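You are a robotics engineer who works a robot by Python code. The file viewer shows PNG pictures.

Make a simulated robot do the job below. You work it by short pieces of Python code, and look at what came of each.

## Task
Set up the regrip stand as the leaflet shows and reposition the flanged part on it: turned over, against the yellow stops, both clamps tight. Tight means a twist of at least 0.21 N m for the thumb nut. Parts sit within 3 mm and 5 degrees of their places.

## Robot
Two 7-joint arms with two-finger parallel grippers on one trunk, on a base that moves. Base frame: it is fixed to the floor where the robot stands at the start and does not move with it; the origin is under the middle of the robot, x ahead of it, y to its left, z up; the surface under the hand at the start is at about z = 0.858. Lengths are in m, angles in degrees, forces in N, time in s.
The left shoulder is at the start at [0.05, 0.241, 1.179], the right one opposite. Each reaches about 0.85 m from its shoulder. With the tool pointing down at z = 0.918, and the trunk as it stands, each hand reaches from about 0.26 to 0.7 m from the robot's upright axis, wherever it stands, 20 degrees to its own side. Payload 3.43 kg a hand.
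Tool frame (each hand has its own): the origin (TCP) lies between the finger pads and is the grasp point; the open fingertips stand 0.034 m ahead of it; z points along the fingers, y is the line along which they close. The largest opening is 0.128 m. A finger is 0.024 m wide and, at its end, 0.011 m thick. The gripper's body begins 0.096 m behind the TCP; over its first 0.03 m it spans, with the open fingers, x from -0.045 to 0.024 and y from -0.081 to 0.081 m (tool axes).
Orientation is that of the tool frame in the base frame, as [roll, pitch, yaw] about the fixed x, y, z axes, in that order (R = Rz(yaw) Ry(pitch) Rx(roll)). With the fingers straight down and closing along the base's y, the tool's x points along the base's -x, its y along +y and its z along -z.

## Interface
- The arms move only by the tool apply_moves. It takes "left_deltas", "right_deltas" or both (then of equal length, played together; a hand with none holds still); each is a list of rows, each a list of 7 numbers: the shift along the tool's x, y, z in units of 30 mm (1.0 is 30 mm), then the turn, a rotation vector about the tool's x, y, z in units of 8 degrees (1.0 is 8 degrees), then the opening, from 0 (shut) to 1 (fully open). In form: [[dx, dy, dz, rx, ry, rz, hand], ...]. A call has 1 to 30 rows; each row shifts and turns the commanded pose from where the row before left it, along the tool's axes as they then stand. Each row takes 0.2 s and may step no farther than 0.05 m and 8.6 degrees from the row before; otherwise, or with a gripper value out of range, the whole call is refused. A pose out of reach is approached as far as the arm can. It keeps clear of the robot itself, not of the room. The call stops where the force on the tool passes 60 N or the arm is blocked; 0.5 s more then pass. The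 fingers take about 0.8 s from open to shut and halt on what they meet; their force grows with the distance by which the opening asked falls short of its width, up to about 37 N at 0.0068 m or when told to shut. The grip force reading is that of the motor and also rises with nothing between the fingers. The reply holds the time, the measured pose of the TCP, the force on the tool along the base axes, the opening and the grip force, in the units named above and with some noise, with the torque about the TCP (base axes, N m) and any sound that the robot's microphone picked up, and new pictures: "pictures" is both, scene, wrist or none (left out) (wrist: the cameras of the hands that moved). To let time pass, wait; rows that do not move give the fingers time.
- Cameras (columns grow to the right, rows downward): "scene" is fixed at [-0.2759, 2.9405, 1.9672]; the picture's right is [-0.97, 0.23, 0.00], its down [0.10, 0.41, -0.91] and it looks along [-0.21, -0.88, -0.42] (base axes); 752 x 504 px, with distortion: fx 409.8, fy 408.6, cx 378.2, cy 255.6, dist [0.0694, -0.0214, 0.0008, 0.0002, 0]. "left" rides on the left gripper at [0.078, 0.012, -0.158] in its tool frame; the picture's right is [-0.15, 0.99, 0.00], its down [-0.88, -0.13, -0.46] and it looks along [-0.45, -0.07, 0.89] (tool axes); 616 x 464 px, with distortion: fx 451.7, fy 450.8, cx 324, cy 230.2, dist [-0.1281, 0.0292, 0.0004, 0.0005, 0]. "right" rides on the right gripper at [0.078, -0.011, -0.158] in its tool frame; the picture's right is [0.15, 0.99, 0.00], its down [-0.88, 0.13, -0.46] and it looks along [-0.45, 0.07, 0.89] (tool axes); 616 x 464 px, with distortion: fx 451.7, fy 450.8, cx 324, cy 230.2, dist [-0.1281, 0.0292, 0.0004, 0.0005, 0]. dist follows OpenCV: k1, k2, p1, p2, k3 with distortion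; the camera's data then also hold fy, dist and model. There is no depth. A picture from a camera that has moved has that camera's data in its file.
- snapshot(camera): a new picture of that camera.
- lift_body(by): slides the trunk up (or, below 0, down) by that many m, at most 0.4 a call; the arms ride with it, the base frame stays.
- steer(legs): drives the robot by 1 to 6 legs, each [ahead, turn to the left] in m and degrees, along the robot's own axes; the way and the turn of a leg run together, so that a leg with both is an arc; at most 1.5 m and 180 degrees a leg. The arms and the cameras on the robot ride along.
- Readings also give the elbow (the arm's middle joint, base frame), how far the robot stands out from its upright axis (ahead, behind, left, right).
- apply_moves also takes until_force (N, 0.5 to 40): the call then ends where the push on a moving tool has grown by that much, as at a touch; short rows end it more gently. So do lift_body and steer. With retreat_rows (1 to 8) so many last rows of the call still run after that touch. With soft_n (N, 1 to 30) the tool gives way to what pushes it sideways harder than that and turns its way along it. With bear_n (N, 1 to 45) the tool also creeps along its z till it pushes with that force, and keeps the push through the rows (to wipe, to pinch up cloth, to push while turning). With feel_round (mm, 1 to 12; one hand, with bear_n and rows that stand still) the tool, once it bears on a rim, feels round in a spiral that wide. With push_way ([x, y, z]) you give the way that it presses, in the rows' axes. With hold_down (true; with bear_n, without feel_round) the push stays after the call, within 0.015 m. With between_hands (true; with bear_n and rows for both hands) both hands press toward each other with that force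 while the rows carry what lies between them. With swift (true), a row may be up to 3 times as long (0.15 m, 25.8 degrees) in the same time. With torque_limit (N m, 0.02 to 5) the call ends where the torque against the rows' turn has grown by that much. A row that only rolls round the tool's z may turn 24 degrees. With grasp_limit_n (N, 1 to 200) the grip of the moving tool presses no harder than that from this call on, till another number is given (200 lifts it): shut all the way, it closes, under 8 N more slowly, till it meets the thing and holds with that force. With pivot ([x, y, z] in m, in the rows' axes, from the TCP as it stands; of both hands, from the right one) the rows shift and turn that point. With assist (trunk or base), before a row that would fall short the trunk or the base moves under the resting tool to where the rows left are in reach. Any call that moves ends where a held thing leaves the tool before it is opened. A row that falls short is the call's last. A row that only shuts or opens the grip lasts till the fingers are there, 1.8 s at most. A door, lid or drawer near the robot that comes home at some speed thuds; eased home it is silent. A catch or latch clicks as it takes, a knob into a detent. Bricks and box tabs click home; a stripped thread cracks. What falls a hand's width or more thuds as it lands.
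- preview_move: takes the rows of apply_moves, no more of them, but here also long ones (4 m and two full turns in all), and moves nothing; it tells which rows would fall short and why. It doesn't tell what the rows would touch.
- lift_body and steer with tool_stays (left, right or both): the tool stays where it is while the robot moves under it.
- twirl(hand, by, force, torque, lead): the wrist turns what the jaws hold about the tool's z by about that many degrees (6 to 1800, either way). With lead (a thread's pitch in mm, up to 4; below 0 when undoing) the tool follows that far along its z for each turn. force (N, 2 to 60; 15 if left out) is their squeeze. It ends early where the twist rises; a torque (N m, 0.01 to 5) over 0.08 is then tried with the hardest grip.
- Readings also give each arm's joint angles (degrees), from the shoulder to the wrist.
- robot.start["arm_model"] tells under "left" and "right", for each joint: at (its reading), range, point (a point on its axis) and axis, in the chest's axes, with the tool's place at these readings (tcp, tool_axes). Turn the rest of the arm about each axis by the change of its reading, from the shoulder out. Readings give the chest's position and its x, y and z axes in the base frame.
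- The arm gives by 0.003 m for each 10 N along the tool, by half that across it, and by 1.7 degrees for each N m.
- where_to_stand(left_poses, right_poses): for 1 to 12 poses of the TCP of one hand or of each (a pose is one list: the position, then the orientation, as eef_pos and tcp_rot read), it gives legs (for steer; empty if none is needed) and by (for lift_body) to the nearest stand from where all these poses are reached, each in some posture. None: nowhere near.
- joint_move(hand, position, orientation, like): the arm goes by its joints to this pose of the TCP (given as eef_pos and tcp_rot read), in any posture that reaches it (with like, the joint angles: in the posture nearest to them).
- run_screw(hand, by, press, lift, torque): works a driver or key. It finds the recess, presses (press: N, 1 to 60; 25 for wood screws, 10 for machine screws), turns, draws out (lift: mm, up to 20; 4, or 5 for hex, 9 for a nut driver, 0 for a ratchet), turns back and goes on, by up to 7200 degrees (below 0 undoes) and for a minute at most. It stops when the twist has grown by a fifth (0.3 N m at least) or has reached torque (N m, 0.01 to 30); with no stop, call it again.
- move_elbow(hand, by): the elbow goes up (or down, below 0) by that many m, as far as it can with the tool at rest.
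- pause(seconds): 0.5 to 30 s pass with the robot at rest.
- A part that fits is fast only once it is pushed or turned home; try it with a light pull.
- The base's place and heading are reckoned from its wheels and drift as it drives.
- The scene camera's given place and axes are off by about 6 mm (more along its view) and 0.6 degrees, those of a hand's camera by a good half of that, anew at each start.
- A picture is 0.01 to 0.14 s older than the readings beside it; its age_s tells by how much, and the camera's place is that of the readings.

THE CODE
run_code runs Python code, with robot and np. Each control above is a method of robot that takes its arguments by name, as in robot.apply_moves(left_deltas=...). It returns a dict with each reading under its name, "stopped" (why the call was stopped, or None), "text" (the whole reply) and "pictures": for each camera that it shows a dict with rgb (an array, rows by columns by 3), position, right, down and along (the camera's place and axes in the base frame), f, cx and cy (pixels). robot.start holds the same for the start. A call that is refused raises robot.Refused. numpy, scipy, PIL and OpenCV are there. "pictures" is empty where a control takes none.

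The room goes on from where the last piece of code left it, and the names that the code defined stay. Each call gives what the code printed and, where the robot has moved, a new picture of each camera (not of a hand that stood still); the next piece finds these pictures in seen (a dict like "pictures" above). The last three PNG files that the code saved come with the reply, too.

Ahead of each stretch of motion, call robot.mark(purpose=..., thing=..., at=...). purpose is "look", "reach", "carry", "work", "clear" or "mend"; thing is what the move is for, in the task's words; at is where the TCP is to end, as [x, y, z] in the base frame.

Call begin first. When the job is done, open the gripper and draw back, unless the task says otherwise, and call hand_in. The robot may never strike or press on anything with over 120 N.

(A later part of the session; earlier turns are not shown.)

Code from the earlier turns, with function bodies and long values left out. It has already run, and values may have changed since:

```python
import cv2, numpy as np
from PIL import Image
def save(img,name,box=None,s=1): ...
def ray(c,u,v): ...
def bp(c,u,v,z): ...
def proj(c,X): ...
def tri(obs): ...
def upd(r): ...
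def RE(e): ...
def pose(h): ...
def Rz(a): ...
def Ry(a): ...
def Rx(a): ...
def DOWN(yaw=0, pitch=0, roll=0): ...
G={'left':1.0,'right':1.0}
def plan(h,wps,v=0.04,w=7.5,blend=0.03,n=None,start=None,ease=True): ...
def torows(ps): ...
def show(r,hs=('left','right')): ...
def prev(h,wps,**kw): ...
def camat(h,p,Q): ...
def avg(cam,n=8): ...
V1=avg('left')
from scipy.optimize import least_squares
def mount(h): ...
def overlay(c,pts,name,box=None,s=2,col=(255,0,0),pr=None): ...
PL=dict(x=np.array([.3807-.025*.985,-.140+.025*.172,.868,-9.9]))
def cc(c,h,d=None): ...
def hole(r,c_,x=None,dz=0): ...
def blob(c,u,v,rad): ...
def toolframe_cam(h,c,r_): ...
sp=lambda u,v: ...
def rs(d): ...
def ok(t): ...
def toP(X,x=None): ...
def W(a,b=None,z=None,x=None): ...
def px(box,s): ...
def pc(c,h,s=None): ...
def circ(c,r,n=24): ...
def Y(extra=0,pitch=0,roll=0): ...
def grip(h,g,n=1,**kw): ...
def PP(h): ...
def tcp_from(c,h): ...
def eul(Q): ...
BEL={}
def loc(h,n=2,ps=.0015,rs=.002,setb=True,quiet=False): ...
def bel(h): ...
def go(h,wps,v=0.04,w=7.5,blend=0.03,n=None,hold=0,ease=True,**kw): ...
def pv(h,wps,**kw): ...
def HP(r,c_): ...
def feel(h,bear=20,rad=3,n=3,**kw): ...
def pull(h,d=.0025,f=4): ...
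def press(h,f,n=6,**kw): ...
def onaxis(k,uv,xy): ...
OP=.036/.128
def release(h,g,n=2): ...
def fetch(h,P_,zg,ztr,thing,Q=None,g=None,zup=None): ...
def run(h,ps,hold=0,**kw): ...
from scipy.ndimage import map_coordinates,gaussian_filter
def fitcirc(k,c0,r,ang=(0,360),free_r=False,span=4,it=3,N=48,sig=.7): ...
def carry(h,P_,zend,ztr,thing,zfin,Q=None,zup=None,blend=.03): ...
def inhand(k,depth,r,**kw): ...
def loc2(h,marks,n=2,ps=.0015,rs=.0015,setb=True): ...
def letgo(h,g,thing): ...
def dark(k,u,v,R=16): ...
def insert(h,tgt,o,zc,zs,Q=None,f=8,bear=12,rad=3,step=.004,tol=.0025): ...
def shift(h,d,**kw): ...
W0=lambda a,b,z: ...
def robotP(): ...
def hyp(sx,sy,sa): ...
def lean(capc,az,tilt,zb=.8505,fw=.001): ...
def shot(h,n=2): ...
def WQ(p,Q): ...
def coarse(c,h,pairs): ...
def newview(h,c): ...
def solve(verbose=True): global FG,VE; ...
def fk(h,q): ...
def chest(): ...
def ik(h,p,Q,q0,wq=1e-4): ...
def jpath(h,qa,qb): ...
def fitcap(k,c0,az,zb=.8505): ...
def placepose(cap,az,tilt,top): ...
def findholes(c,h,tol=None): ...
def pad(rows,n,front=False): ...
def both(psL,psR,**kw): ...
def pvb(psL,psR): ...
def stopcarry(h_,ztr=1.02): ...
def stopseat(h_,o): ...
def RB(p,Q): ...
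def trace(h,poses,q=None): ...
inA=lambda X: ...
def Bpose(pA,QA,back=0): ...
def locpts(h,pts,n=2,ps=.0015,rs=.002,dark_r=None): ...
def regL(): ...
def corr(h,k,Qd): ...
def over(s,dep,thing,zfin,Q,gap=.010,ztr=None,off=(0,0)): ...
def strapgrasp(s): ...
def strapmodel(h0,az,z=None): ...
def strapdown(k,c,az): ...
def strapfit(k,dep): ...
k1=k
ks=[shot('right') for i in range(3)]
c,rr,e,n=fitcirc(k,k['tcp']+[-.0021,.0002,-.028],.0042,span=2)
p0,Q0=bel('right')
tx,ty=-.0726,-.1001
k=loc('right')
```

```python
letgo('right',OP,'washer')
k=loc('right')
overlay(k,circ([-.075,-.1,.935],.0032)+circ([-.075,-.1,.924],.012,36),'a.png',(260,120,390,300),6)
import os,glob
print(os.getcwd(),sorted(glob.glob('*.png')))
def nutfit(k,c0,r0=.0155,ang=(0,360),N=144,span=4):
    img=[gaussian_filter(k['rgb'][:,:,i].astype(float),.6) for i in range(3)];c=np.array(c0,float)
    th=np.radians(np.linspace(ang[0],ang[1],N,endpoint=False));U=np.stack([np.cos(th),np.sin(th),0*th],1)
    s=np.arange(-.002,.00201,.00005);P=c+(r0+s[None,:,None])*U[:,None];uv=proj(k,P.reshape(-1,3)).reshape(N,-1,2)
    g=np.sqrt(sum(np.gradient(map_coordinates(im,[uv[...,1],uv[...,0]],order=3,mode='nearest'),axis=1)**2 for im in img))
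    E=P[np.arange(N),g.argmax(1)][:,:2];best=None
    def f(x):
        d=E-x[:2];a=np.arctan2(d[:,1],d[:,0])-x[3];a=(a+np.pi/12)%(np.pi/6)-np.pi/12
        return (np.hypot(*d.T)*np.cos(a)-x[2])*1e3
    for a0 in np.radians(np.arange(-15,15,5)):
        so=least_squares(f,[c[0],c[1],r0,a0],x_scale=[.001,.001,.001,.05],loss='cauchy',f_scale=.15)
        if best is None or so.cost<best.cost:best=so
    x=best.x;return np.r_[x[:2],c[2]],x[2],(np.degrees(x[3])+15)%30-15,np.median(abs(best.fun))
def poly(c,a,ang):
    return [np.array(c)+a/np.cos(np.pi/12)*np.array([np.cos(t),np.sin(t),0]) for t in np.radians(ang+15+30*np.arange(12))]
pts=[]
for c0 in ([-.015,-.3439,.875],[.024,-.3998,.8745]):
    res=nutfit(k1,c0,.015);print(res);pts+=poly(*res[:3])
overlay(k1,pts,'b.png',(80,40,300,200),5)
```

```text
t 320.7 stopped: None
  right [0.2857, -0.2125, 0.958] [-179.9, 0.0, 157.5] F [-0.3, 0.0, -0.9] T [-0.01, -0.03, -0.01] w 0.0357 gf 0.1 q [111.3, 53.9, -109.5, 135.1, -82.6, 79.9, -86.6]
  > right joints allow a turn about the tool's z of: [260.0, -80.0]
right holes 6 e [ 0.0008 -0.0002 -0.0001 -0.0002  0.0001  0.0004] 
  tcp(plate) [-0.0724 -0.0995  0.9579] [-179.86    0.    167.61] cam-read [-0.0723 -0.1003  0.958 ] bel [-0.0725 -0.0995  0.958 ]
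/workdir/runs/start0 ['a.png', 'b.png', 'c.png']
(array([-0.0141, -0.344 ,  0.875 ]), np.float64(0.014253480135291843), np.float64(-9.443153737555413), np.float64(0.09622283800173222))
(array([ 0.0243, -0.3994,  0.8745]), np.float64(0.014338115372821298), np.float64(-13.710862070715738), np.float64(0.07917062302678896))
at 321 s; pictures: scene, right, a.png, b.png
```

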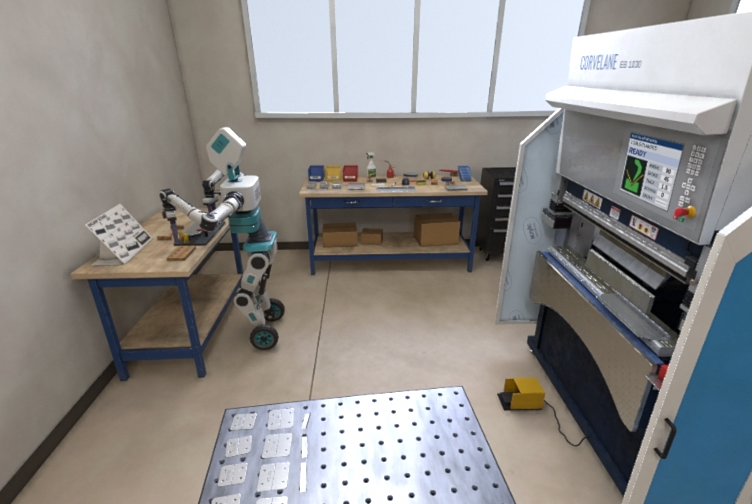

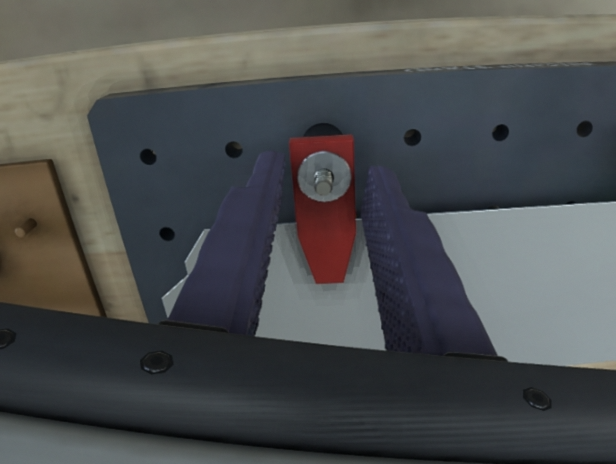

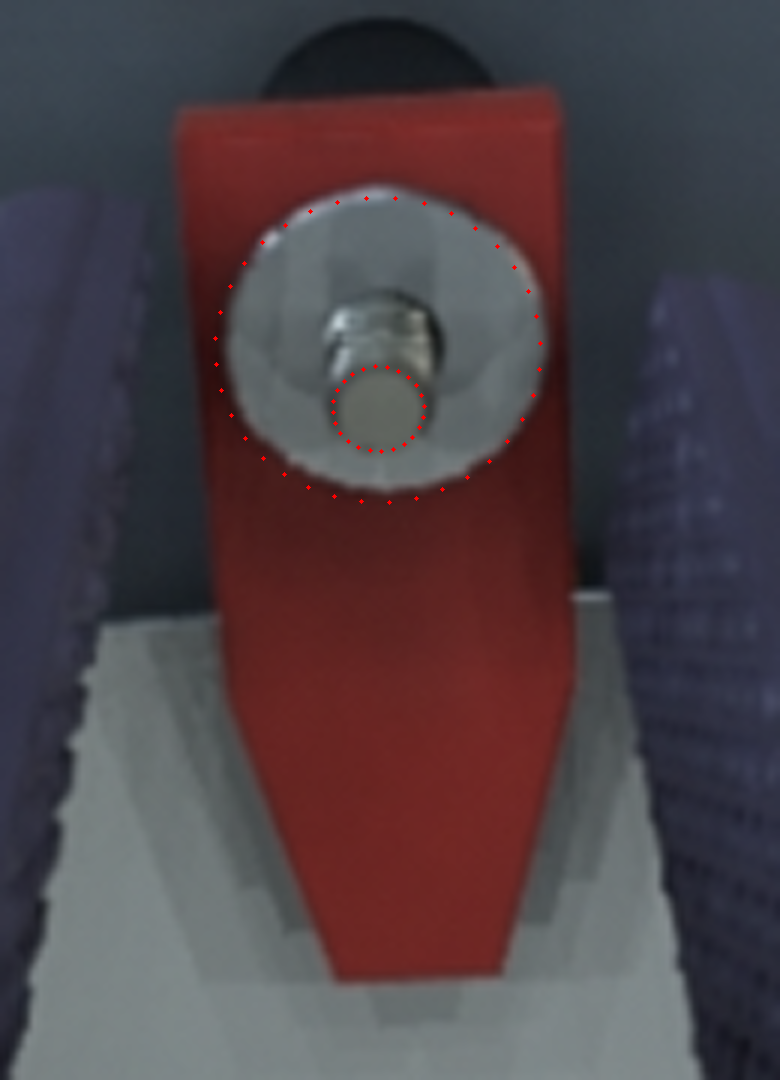

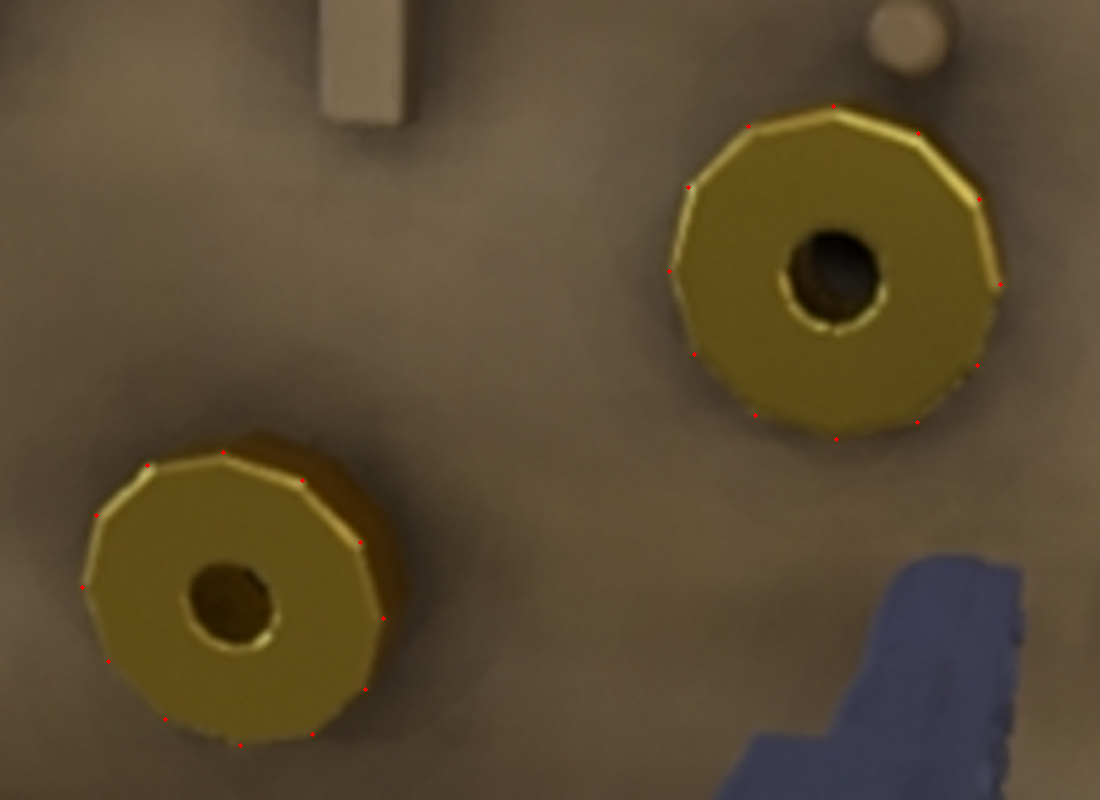

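```python
names=[]
for n_,v in list(globals().items()):
    if isinstance(v,dict) and 'rgb' in v: names.append((n_,v['rgb'].shape))
    elif isinstance(v,np.ndarray) and v.ndim==3 and v.shape[0]>100: names.append((n_,v.shape,'arr'))
    elif isinstance(v,(list,tuple)) and len(v) and isinstance(v[0],dict) and 'rgb' in v[0]: names.append((n_,len(v),'list'))
    elif isinstance(v,dict) and len(v) and any(isinstance(x,dict) and 'rgb' in x for x in v.values()): names.append((n_,list(v.keys())[:8]))
print(names)
```

```text
[('seen', ['scene', 'right', 'left']), ('P', ['scene', 'right', 'left']), ('k', (464, 616, 3)), ('S', (504, 752, 3)), ('L0', (464, 616, 3)), ('R0', (464, 616, 3)), ('V1', (464, 616, 3)), ('im', (464, 616, 3), 'arr'), ('Sa', (504, 752, 3)), ('R1', (464, 616, 3)), ('TC', ['left', 'right']), ('Lc', (464, 616, 3)), ('Sc', (504, 752, 3)), ('L2', (464, 616, 3)), ('R2', (464, 616, 3)), ('k0', (464, 616, 3)), ('k2', (464, 616, 3)), ('L3', (464, 616, 3)), ('k3', (464, 616, 3)), ('K4', (464, 616, 3)), ('K5', (464, 616, 3)), ('Sp', (504, 752, 3)), ('kv', (464, 616, 3)), ('K6', (464, 616, 3)), ('KA', (464, 616, 3)), ('KA2', (464, 616, 3)), ('R3', (464, 616, 3)), ('k1', (464, 616, 3)), ('KB2', (464, 616, 3)), ('R4', (464, 616, 3)), ('L4', (464, 616, 3)), ('KS', (464, 616, 3)), ('KP0', (464, 616, 3)), ('KP1', (464, 616, 3)), ('kR', (464, 616, 3)), ('kL', (464, 616, 3)), ('kR2', (464, 616, 3)), ('k2r', (464, 616, 3)), ('k1r', (464, 616, 3)), ('Ra', (464, 616, 3)), ('R5', (464, 616, 3)), ('L5', (464, 616, 3)), ('k5', (464, 616, 3)), ('kk', (464, 616, 3)), ('KT', (464, 616, 3)), ('KS1', (464, 616, 3)), ('KSR', (464, 616, 3)), ('KS3', (464, 616, 3)), ('k1_', (464, 616, 3)), ('ks', 3, 'list')]
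at 321 s; pictures: none, as the robot has not moved
```

```python
nm=['L0','R0','V1','R1','Lc','L2','R2','L3']
th_=[cv2.resize(globals()[n_]['rgb'],(308,232)) for n_ in nm]
Image.fromarray(np.vstack([np.hstack(th_[:4]),np.hstack(th_[4:])])).save('a.png')
```

```text
at 321 s; pictures: a.png
```

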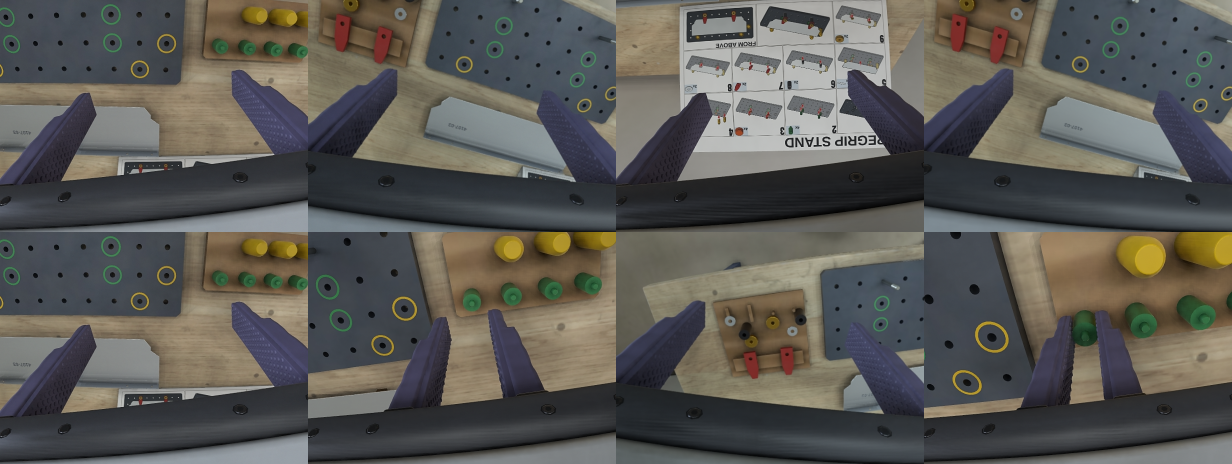

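```python
im_=np.ascontiguousarray(V1['rgb'][::-1,::-1])
save(im_,'a.png',(60,240,500,464),3)
```

```text
at 321 s; pictures: a.png
```

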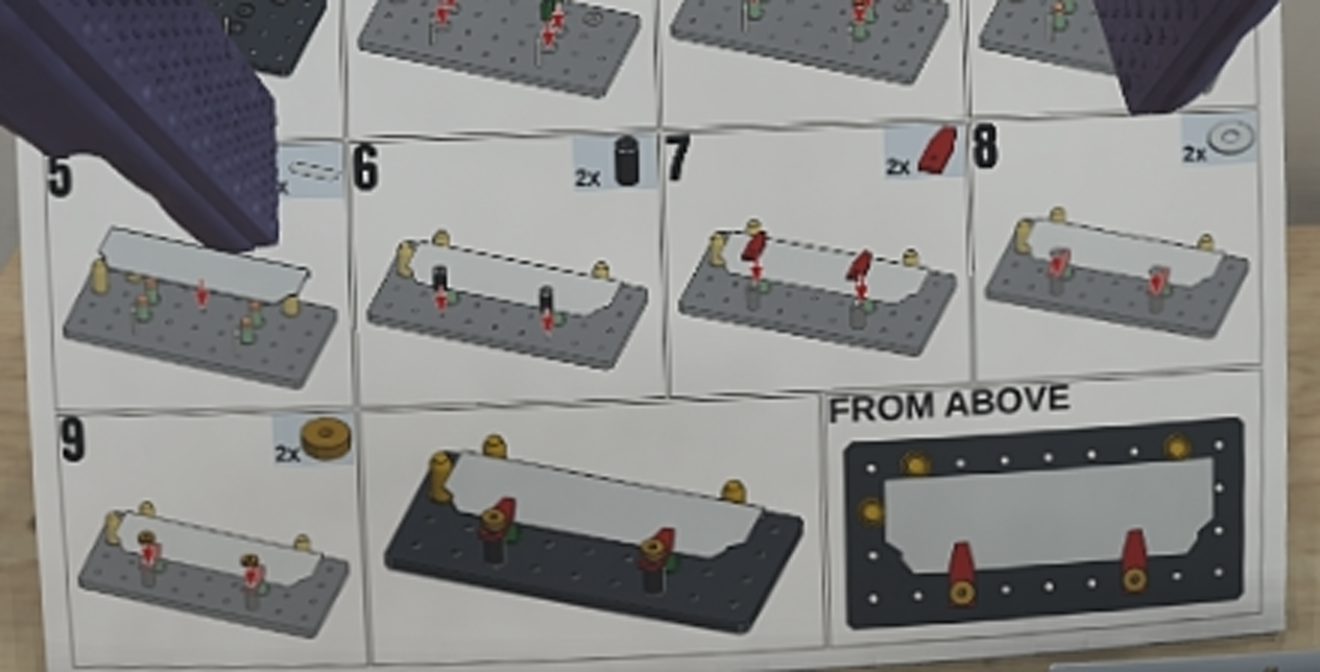

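```python
ON=.042/.128
p0,Q0=bel('right');nx,ny=-.0137,-.3442;t=W(nx,ny,0.918)
robot.mark(purpose='reach',thing='thumb nut',at=W(nx,ny,0.895).tolist())
r=go('right',[(np.r_[p0[:2],1.0],None,None),(np.r_[t[:2],1.0],Y(-9.4),ON),(t,None,None)],blend=.04)
k=loc('right')
for z in (.870,.872,.874,.876):
    res=nutfit(k,[nx,ny,z],.0145);res1=nutfit(k1,[nx,ny,z],.0145);print(res,res1[:2])
overlay(k,poly(*res[:3]),'a.png',(240,90,420,240),5)
```

```text
t 323.3 stopped: None
  right [0.3025, -0.4649, 0.9169] [179.8, 0.3, 160.5] F [-0.4, -1.2, -0.8] T [0.04, -0.01, 0.0] w 0.0415 gf 0.0 q [102.9, 87.1, -108.3, 111.9, -91.3, 84.4, -143.3]
  > right joints allow a turn about the tool's z of: [310.0, -30.0]
  read(plate) [-0.0114 -0.3449  0.9169]
right holes 2 e [0. 0. 0. 0. 0. 0.] 
  tcp(plate) [-0.0104 -0.3442  0.9166] [179.64   0.11 170.56] cam-read [-0.0104 -0.3442  0.9166] bel [-0.0137 -0.3442  0.918 ]
(array([-0.0119, -0.3443,  0.87  ]), np.float64(0.014571629492672796), np.float64(-9.687030623401213), np.float64(0.06080485307131001)) (array([-0.0131, -0.3446,  0.87  ]), np.float64(0.014601775726551648))
(array([-0.0126, -0.3444,  0.872 ]), np.float64(0.014444330419533326), np.float64(-9.849632998758773), np.float64(0.0629185890240842)) (array([-0.0135, -0.3444,  0.872 ]), np.float64(0.014471628518338631))
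(array([-0.0133, -0.3444,  0.874 ]), np.float64(0.014299730510208684), np.float64(-9.834204667526233), np.float64(0.06911271998858143)) (array([-0.0139, -0.3441,  0.874 ]), np.float64(0.014321651230981194))
(array([-0.014 , -0.3444,  0.876 ]), np.float64(0.01415520028852387), np.float64(-9.993841128862858), np.float64(0.06671893565663498)) (array([-0.0143, -0.3439,  0.876 ]), np.float64(0.014186385794848596))
at 323 s; pictures: scene, right, a.png
```

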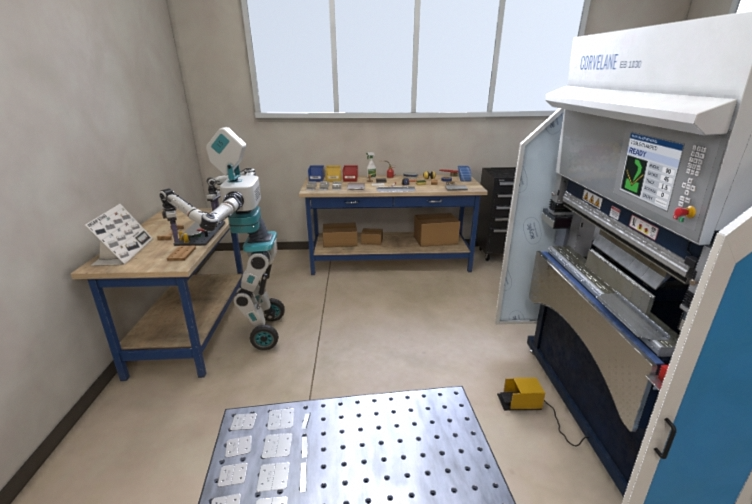

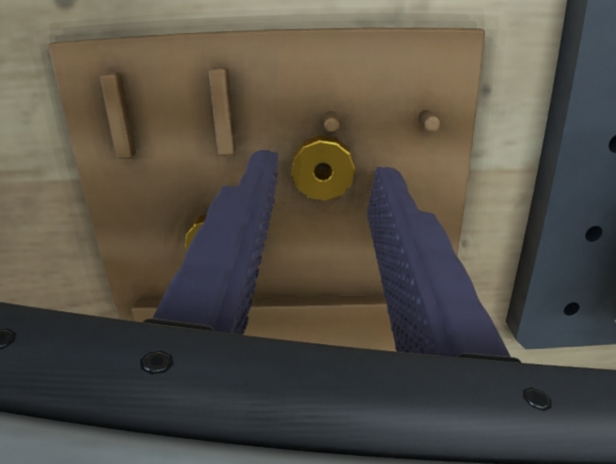

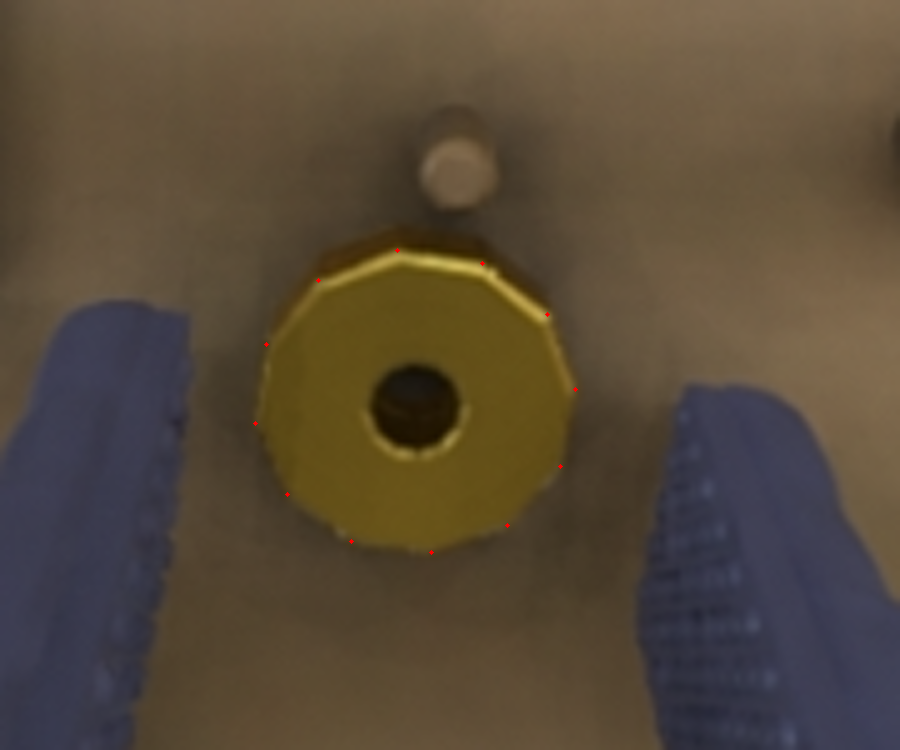

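```python
p0,Q0=bel('right');g=G['right'];nx,ny=-.0128,-.3444
r=run('right',[(p0,Q0,g)]+[(W(nx,ny,z),Y(-9.7),g) for z in (.907,.899,.8955,.895)])
k=shot('right');print(k['tcp'],eul(k['Q']))
for z in (.872,.874):
    res=nutfit(k,[nx,ny,z],.0145);print(res,res[0]-k['tcp'])
overlay(k,poly(*res[:3]),'a.png',(240,110,420,260),5)
```

```text
t 324.5 stopped: None
  right [0.2968, -0.4635, 0.8957] [-179.8, 0.2, 160.5] F [0.5, 1.2, -0.3] T [-0.01, -0.01, 0.01] w 0.0415 gf 0.0 q [100.3, 87.3, -109.7, 112.5, -93.4, 81.1, -142.6]
  > right joints allow a turn about the tool's z of: [310.0, -30.0]
  read(plate) [-0.0172 -0.3445  0.8957]
[-0.0165 -0.3448  0.8952] [-179.865     0.2092  170.648 ]
(array([-0.014 , -0.3448,  0.872 ]), np.float64(0.01445276182212324), np.float64(-10.607286212404587), np.float64(0.08082466133918584)) [ 0.0026  0.     -0.0232]
(array([-0.0148, -0.3448,  0.874 ]), np.float64(0.014290671053408891), np.float64(-10.795080121092775), np.float64(0.08919155775590198)) [ 0.0018  0.     -0.0212]
at 325 s; pictures: scene, right, a.png
```

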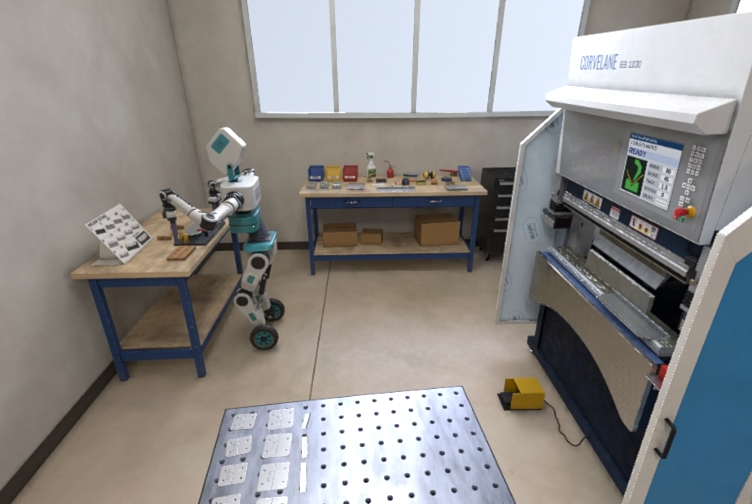

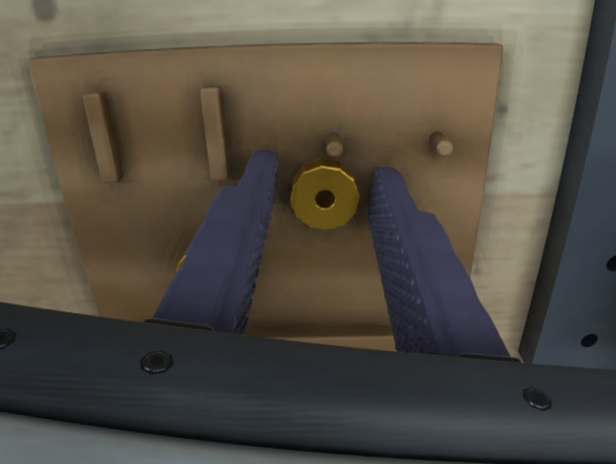

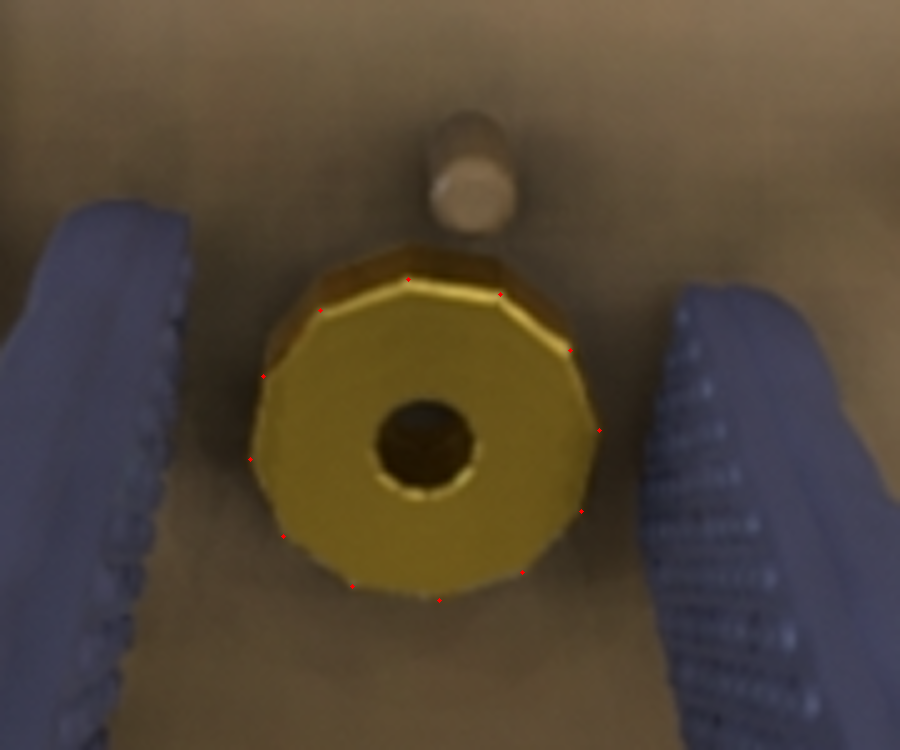

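```python
ims=[]
for z in (.870,.872,.874):
    res=nutfit(k,[-.014,ny,z],.0145);c_=res[0].copy();c_[2]=.858-(.8957-k['tcp'][2])*0
    P_=poly(c_,res[1],res[2]);P_=[p for p in P_ if p[0]<c_[0]]
    overlay(k,P_,'t.png',(285,150,365,200),12);ims.append(np.array(Image.open('t.png')))
    print(z,res[0]-k['tcp'],res[1])
os.remove('t.png')
Image.fromarray(np.clip(np.vstack(ims)*1.7,0,255).astype(np.uint8)).save('a.png')
```

```text
0.87 [ 0.0034  0.     -0.0252] 0.0146134933863557
0.872 [ 0.0025  0.     -0.0232] 0.014447303444108946
0.874 [ 0.0017  0.     -0.0212] 0.014284594084534618
at 325 s; pictures: a.png
```

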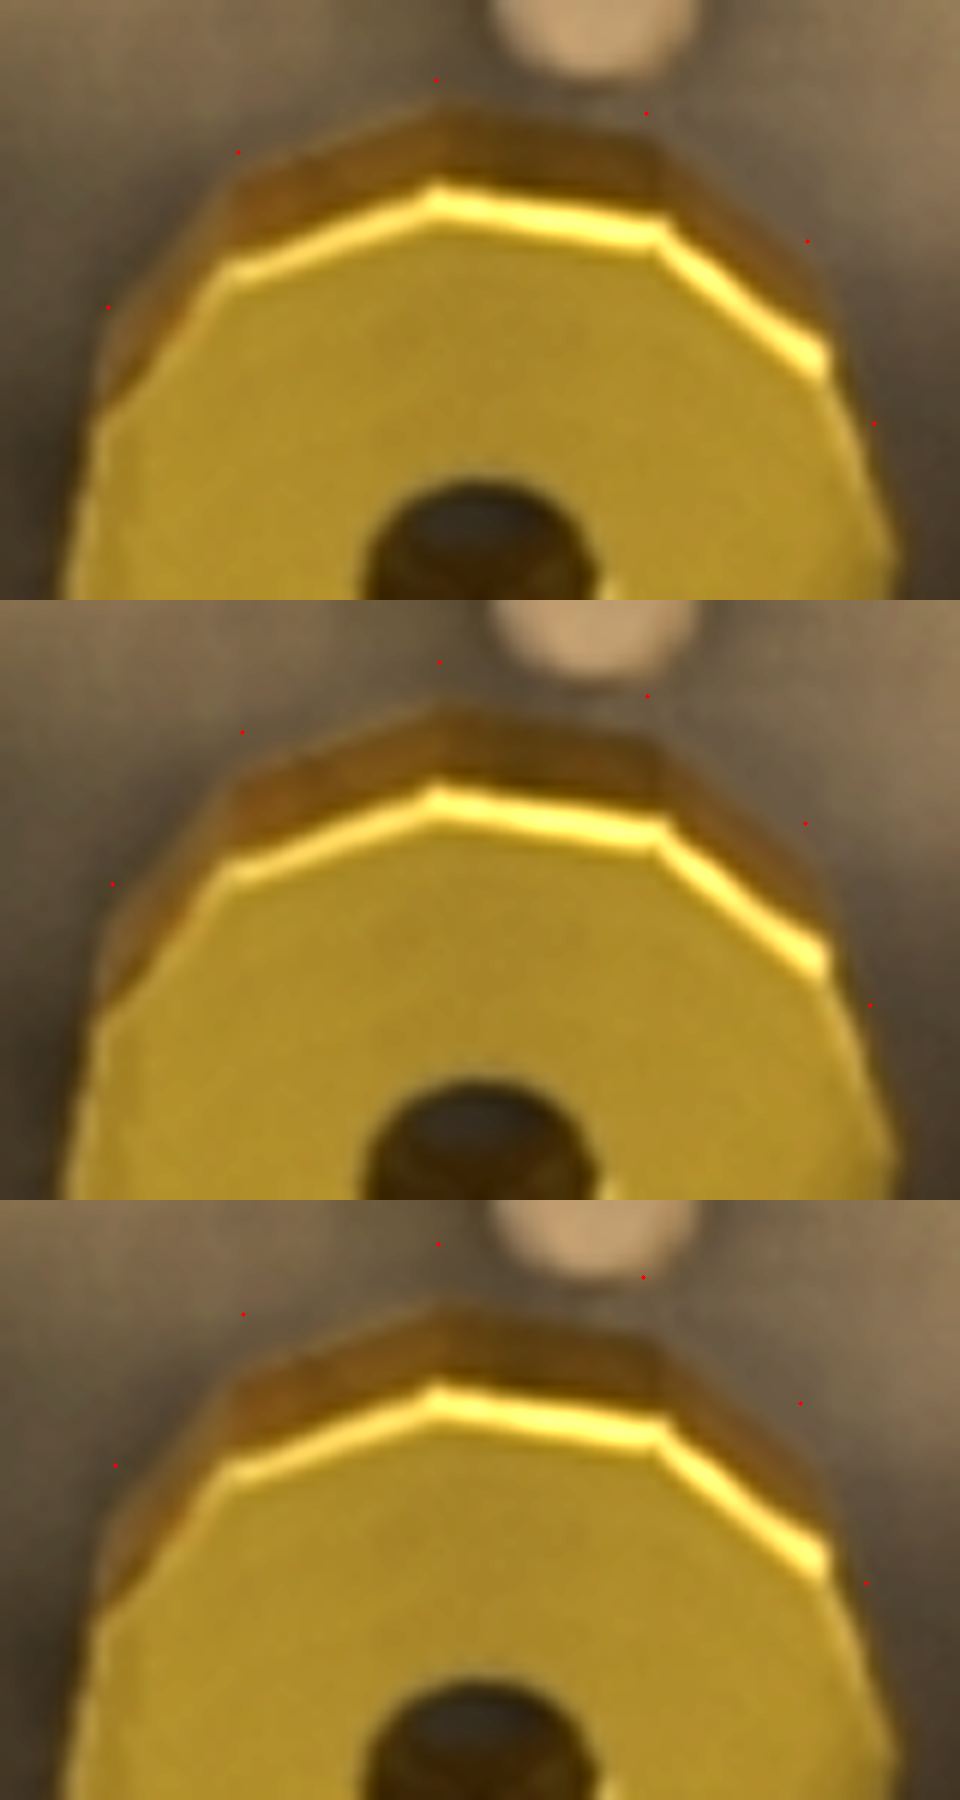

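```python
cands={n_:globals()[n_] for n_ in ('k1','KT','KS1','KSR','KS3','k1_','kk','k5','kR','kR2','k2r','k1r','Ra','R5','R4','R3')}
cands['ks']=ks[0];cands['k']=k
for n_,c_ in cands.items():
    if 'tcp' not in c_: continue
    out=[]
    for c0 in ([-.0137,-.3442,.872],[.0243,-.3996,.872]):
        uv=proj(c_,np.array([c0]))[0];d=(np.array(c0)-c_['position'])@c_['along']
        if d>0 and 30<uv[0]<586 and 30<uv[1]<330:
            col=c_['rgb'][int(uv[1])+12,int(uv[0])]
            try:
                a=[nutfit(c_,[c0[0],c0[1],z],.0145) for z in (.868,.876)]
                out.append((uv.round(0),col,[np.r_[x[0][:2]*1e3,x[1]*1e3,x[3]].round(2) for x in a]))
            except Exception as e: out.append(str(e))
    print(n_,c_['position'].round(3),len(c_.get('f_',[])));[print('    ',o_) for o_ in out]
```

```text
k1 [-0.055 -0.318  1.078] 3
     (array([247.,  95.]), array([106,  88,  29], dtype=uint8), [array([ -12.67, -344.87,   14.74,    0.1 ]), array([ -14.26, -343.87,   14.19,    0.1 ])])
     (array([127., 158.]), array([113,  94,  35], dtype=uint8), [array([  26.04, -401.2 ,   14.39,    0.25]), array([  23.69, -398.77,   14.23,    0.08])])
KT [-0.081 -0.41   1.07 ] 0
     (array([462., 163.]), array([161, 139,  63], dtype=uint8), [array([ -11.49, -343.56,   14.57,    0.13]), array([ -13.97, -346.13,   14.15,    0.07])])
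     (array([341., 235.]), array([122,  99,  37], dtype=uint8), [array([  26.2 , -400.33,   14.95,    0.78]), array([  24.13, -401.38,   14.27,    0.13])])
KS1 [-0.135  0.086  1.103] 6
KSR [ 0.007 -0.423  1.07 ] 0
     (array([370.,  58.]), array([49, 37, 12], dtype=uint8), [array([  26.08, -400.11,   14.21,    0.17]), array([  25.78, -401.15,   14.16,    0.2 ])])
KS3 [-0.028 -0.346  1.161] 3
     (array([322.,  31.]), array([108,  89,  27], dtype=uint8), [array([ -13.52, -344.48,   14.66,    0.16]), array([ -13.92, -344.53,   14.27,    0.16])])
     (array([226.,  82.]), array([91, 73, 20], dtype=uint8), [array([  25.48, -401.13,   14.62,    0.09]), array([  24.04, -399.74,   14.29,    0.1 ])])
k1_ [ 0.001 -0.43   1.074] 0
     (array([381.,  73.]), array([46, 34,  4], dtype=uint8), [array([  26.28, -400.29,   14.32,    0.15]), array([  25.15, -401.3 ,   13.99,    0.21])])
kk [-0.092 -0.285  1.158] 3
     (array([229., 134.]), array([93, 80, 54], dtype=uint8), [array([ -12.75, -345.23,   14.75,    0.1 ]), array([ -14.91, -343.58,   14.35,    0.11])])
     (array([154., 188.]), array([98, 79, 22], dtype=uint8), [array([  25.27, -401.53,   14.38,    0.36]), array([  23.  , -398.77,   14.38,    0.13])])
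kR [-0.008  0.087  1.083] 0
kR2 [-0.073 -0.235  1.293] 0
Ra [-0.092 -0.285  1.158] 3
     (array([229., 134.]), array([93, 80, 54], dtype=uint8), [array([ -12.75, -345.23,   14.75,    0.1 ]), array([ -14.91, -343.58,   14.35,    0.11])])
     (array([154., 188.]), array([98, 79, 22], dtype=uint8), [array([  25.27, -401.53,   14.38,    0.36]), array([  23.  , -398.77,   14.38,    0.13])])
ks [-0.106 -0.434  1.077] 0
     (array([511., 197.]), array([124, 100,  31], dtype=uint8), [array([ -12.57, -343.54,   14.62,    0.09]), array([ -15.23, -345.99,   14.14,    0.32])])
     (array([400., 268.]), array([62, 64, 86], dtype=uint8), [array([  23.07, -401.2 ,   14.47,    0.88]), array([  24.06, -401.35,   14.6 ,    0.81])])
k [-0.091 -0.345  1.049] 0
     (array([326., 199.]), array([109,  87,  24], dtype=uint8), [array([ -12.29, -344.79,   14.77,    0.08]), array([ -15.66, -344.78,   14.15,    0.09])])
     (array([209., 276.]), array([59, 59, 81], dtype=uint8), [array([  22.94, -399.57,   14.88,    0.96]), array([  24.37, -399.67,   15.8 ,    0.66])])
at 325 s; pictures: none, as the robot has not moved
```

```python
p0,Q0=bel('right');g=G['right']
p1=p0+Rz(PL['x'][3])@np.array([.0026,-.0002,-.0005])
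r=run('right',[(p0,Q0,g),(p1,Q0,g),(p1,Q0,g)])
k=shot('right');res=nutfit(k,[-.0135,ny,.871],.0145);off=res[0]-k['tcp'];print(res,off)
if abs(off[0])<.0012:
    r=grip('right',0,grasp_limit_n=25)
    k=shot('right');res=nutfit(k,[-.0135,ny,.871],.0145);print(res,res[0]-k['tcp'],k['tcp'])
overlay(k,poly(*res[:3]),'a.png',(240,110,420,260),5)
```

```text
t 325.1 stopped: None
  right [0.2996, -0.4647, 0.8952] [-179.8, 0.2, 160.5] F [0.0, -0.3, -0.1] T [0.02, -0.01, 0.03] w 0.0415 gf 0.0 q [100.2, 86.8, -109.7, 111.9, -93.3, 80.9, -142.7]
  > right joints allow a turn about the tool's z of: [310.0, -30.0]
  read(plate) [-0.0143 -0.3452  0.8952]
(array([-0.0138, -0.3446,  0.871 ]), np.float64(0.014636690086388751), np.float64(-10.048053697563365), np.float64(0.07670891751156236)) [ 0.0006  0.0005 -0.0243]
t 326.3 stopped: None
  right [0.2996, -0.4647, 0.8952] [-179.8, 0.2, 160.5] F [0.4, -0.1, -0.5] T [-0.01, 0.0, 0.0] w 0.0292 gf 21.2 q [100.1, 86.8, -109.7, 111.9, -93.3, 80.9, -142.8]
  > right joints allow a turn about the tool's z of: [310.0, -30.0]
(array([-0.014 , -0.3451,  0.871 ]), np.float64(0.014638712745763525), np.float64(-9.981939259471183), np.float64(0.08325020342384894)) [ 0.0004 -0.0001 -0.0243] [-0.0144 -0.345   0.8953]
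at 326 s; pictures: scene, right, a.png
```

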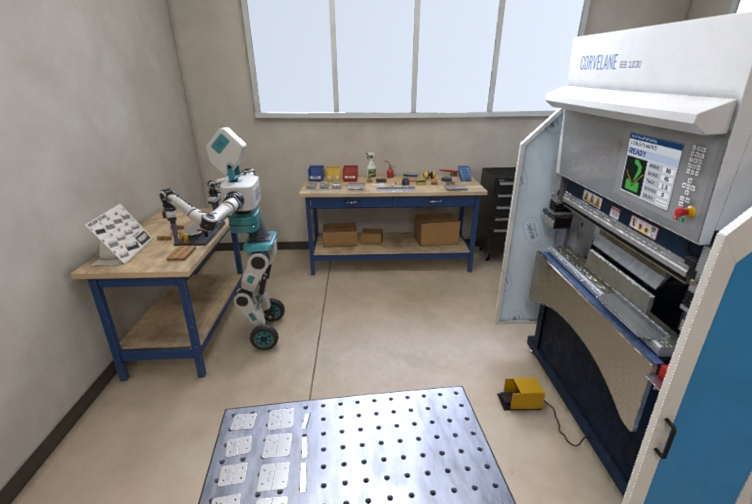

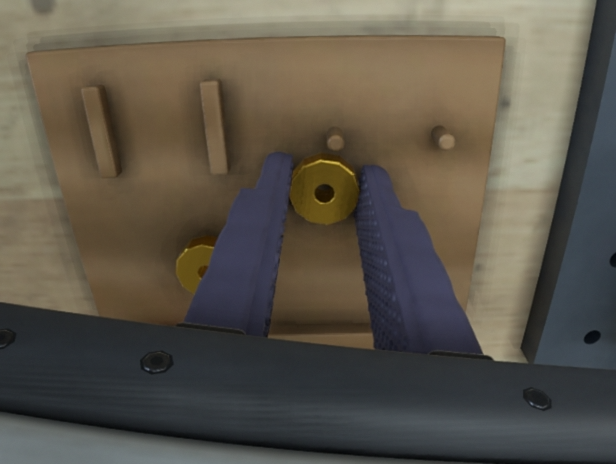

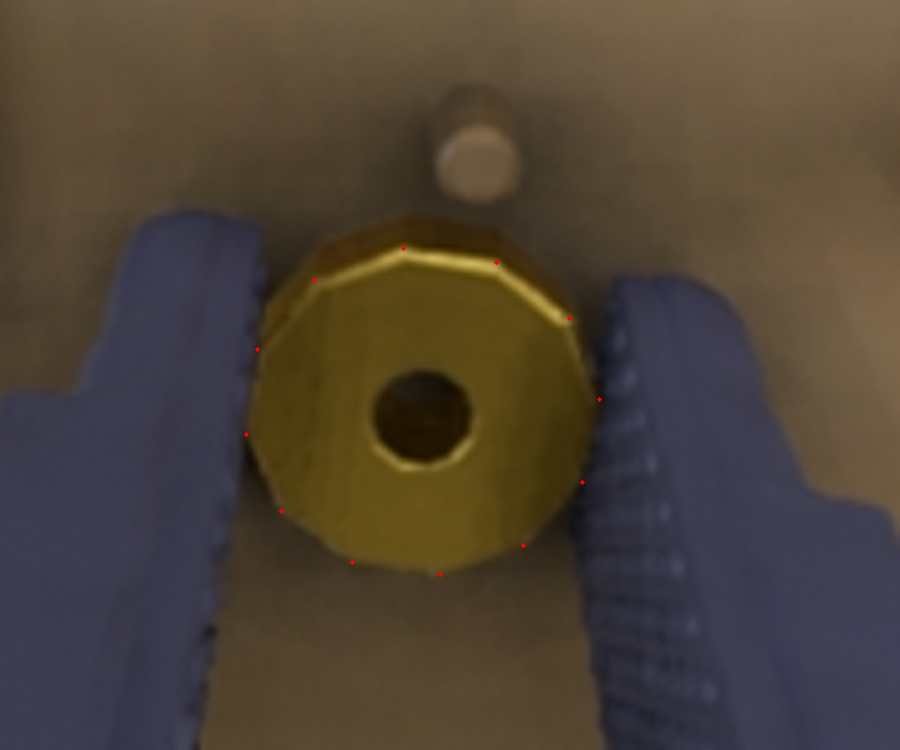

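```python
depn=.0373
BEL['right']=(W(*k['tcp']),bel('right')[1])
r=over('L',depn,'thumb nut',.9615,Y(55),gap=.006,ztr=1.005)
k=loc('right');res=nutfit(k,k['tcp']+k['Q']@[-.0005,0,.025],.0146);print(res,res[0]-k['tcp'])
overlay(k,poly(*res[:3])+circ([-.075,.1,.935],.0032),'a.png',(240,110,420,260),5)
```

```text
t 330.7 stopped: None
  right [0.3168, -0.0159, 0.9772] [179.9, -0.1, -134.8] F [-0.6, 0.0, -0.8] T [0.03, 0.0, 0.01] w 0.0292 gf 20.9 q [103.4, 13.1, -95.9, 113.4, -79.0, 82.4, -133.9]
  > right joints allow a turn about the tool's z of: [350.0, -40.0]
  read(plate) [-0.0757  0.0997  0.9772]
right holes 1 e [0. 0. 0. 0. 0. 0.] 
  tcp(plate) [-0.0738  0.0995  0.9763] [ 179.9    -0.12 -124.6 ] cam-read [-0.0738  0.0995  0.9763] bel [-0.075   0.1     0.9783]
(array([-0.0733,  0.1   ,  0.9513]), np.float64(0.014713795961078127), np.float64(-5.8962201005829105), np.float64(0.11385792517543299)) [ 0.0005  0.0005 -0.025 ]
at 331 s; pictures: scene, right, a.png
```

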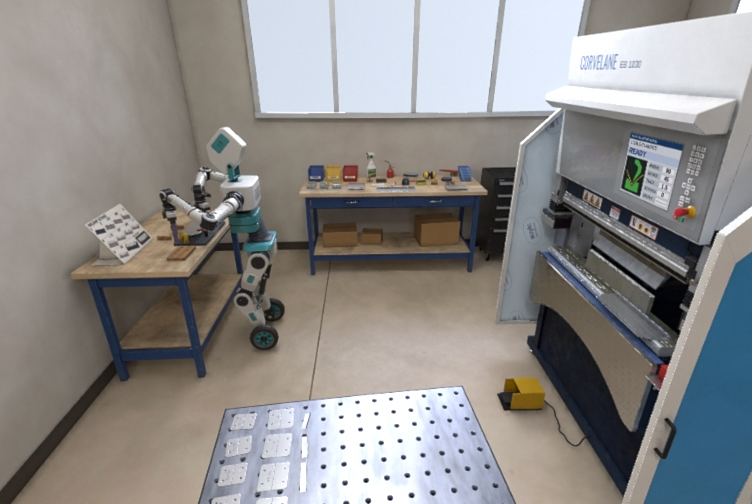

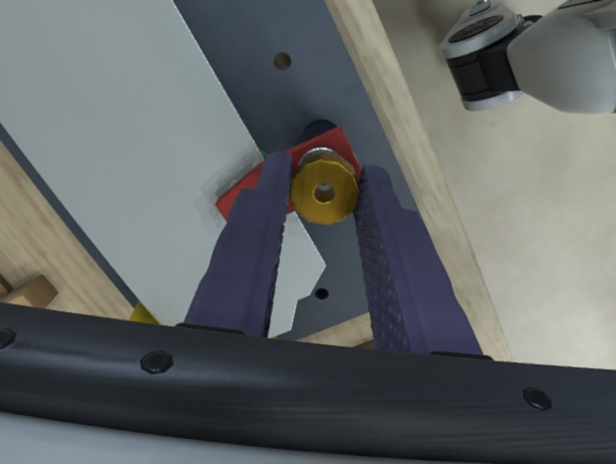

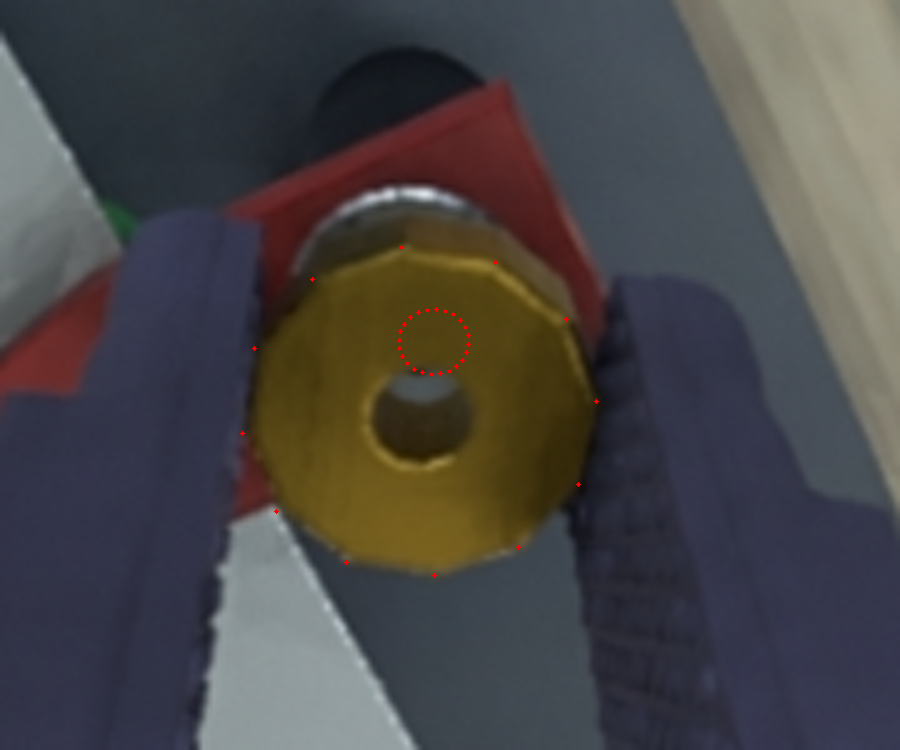

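```python
def holeoff(k,uvs):
    out=[]
    for u,v in uvs:
        c0=np.array(bp(k,u,v,.868)).ravel();c_,r_,e,n=fitcirc(k,c0,.005,free_r=True,span=4)
        nom=np.round((c_[:2]-[.025,0])/.05)*.05+[.025,0];print('hole',c_,round(r_,4),round(e,2),'nominal',nom,'diff',c_[:2]-nom);out.append(c_[:2]-nom)
    return np.array(out)
d=holeoff(k,[(282,61),(322,294)])
cw=fitcirc(k,[-.075,.1,.923],.012,ang=(235-35,235+35),span=4);print('washer',cw)
cs=fitcirc(k,[-.075,.1,.868],.012,ang=(235-55,235+35),span=4,free_r=True);print('sleeve',cs)
print('tcp corrected',k['tcp'][:2]-d.mean(0),'nut',res[0][:2]-d.mean(0))
```

```text
hole [-0.0734  0.0494  0.868 ] 0.0049 0.01 nominal [-0.075  0.05 ] diff [ 0.0016 -0.0006]
hole [-0.0238  0.1993  0.868 ] 0.0047 0.02 nominal [-0.025  0.2  ] diff [ 0.0012 -0.0007]
washer (array([-0.0726,  0.0997,  0.923 ]), 0.012, 0.041334569154046465, 48)
sleeve (array([-0.0714,  0.1023,  0.868 ]), np.float64(0.015195854990618828), 0.35724574860441427, 48)
tcp corrected [-0.0752  0.1002] nut [-0.0747  0.1007]
at 331 s; pictures: none, as the robot has not moved
```

```python
BEL['right']=(W(-.0752,.1002,.9768),bel('right')[1])
p0,Q0=bel('right');tx,ty=-.0754,.0997
r=run('right',[(p0,Q0,0)]+[(W(tx,ty,z),Y(55),0) for z in (.975,.973,.971,.969,.967,.965)],until_force=4)
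k=shot('right');d=holeoff(k,[tuple(proj(k,np.array([[-.075,.05,.868]]))[0]),tuple(proj(k,np.array([[-.025,.2,.868]]))[0])])
res=nutfit(k,k['tcp']+k['Q']@[-.0005,0,.025],.0146);print(res,res[0]-k['tcp'],'nut',res[0][:2]-d.mean(0),k['tcp'])
overlay(k,poly(*res[:3]),'a.png',(240,110,420,260),5)
```

```text
t 332.3 stopped: stopped in row 6 (right hand): the force on the tool changed by as much as was asked; the commanded pose now lies on the row's line, as far along as the tool got
  right [0.3179, -0.0165, 0.9696] [-179.5, 0.4, -135.4] F [1.0, 0.4, -1.2] T [0.06, -0.04, -0.03] w 0.0292 gf 20.9 q [103.0, 13.1, -96.7, 114.1, -80.5, 81.7, -132.6]
  > right joints allow a turn about the tool's z of: [350.0, -40.0]
  > stopped in row 6 (right hand): the force on the tool changed by as much as was asked; the commanded pose now lies on the row's line, as far along as the tool got
  read(plate) [-0.0745  0.0993  0.9696]
hole [-0.0735  0.0499  0.868 ] 0.0049 0.03 nominal [-0.075  0.05 ] diff [ 0.0015 -0.0001]
hole [-0.0235  0.1995  0.868 ] 0.0046 0.01 nominal [-0.025  0.2  ] diff [ 0.0015 -0.0005]
(array([-0.0728,  0.1004,  0.9445]), np.float64(0.014743246192300075), np.float64(-6.34243662853569), np.float64(0.10382509524665268)) [ 0.0008  0.0005 -0.025 ] nut [-0.0743  0.1007] [-0.0736  0.0999  0.9695]
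at 332 s; pictures: scene, right, a.png
```

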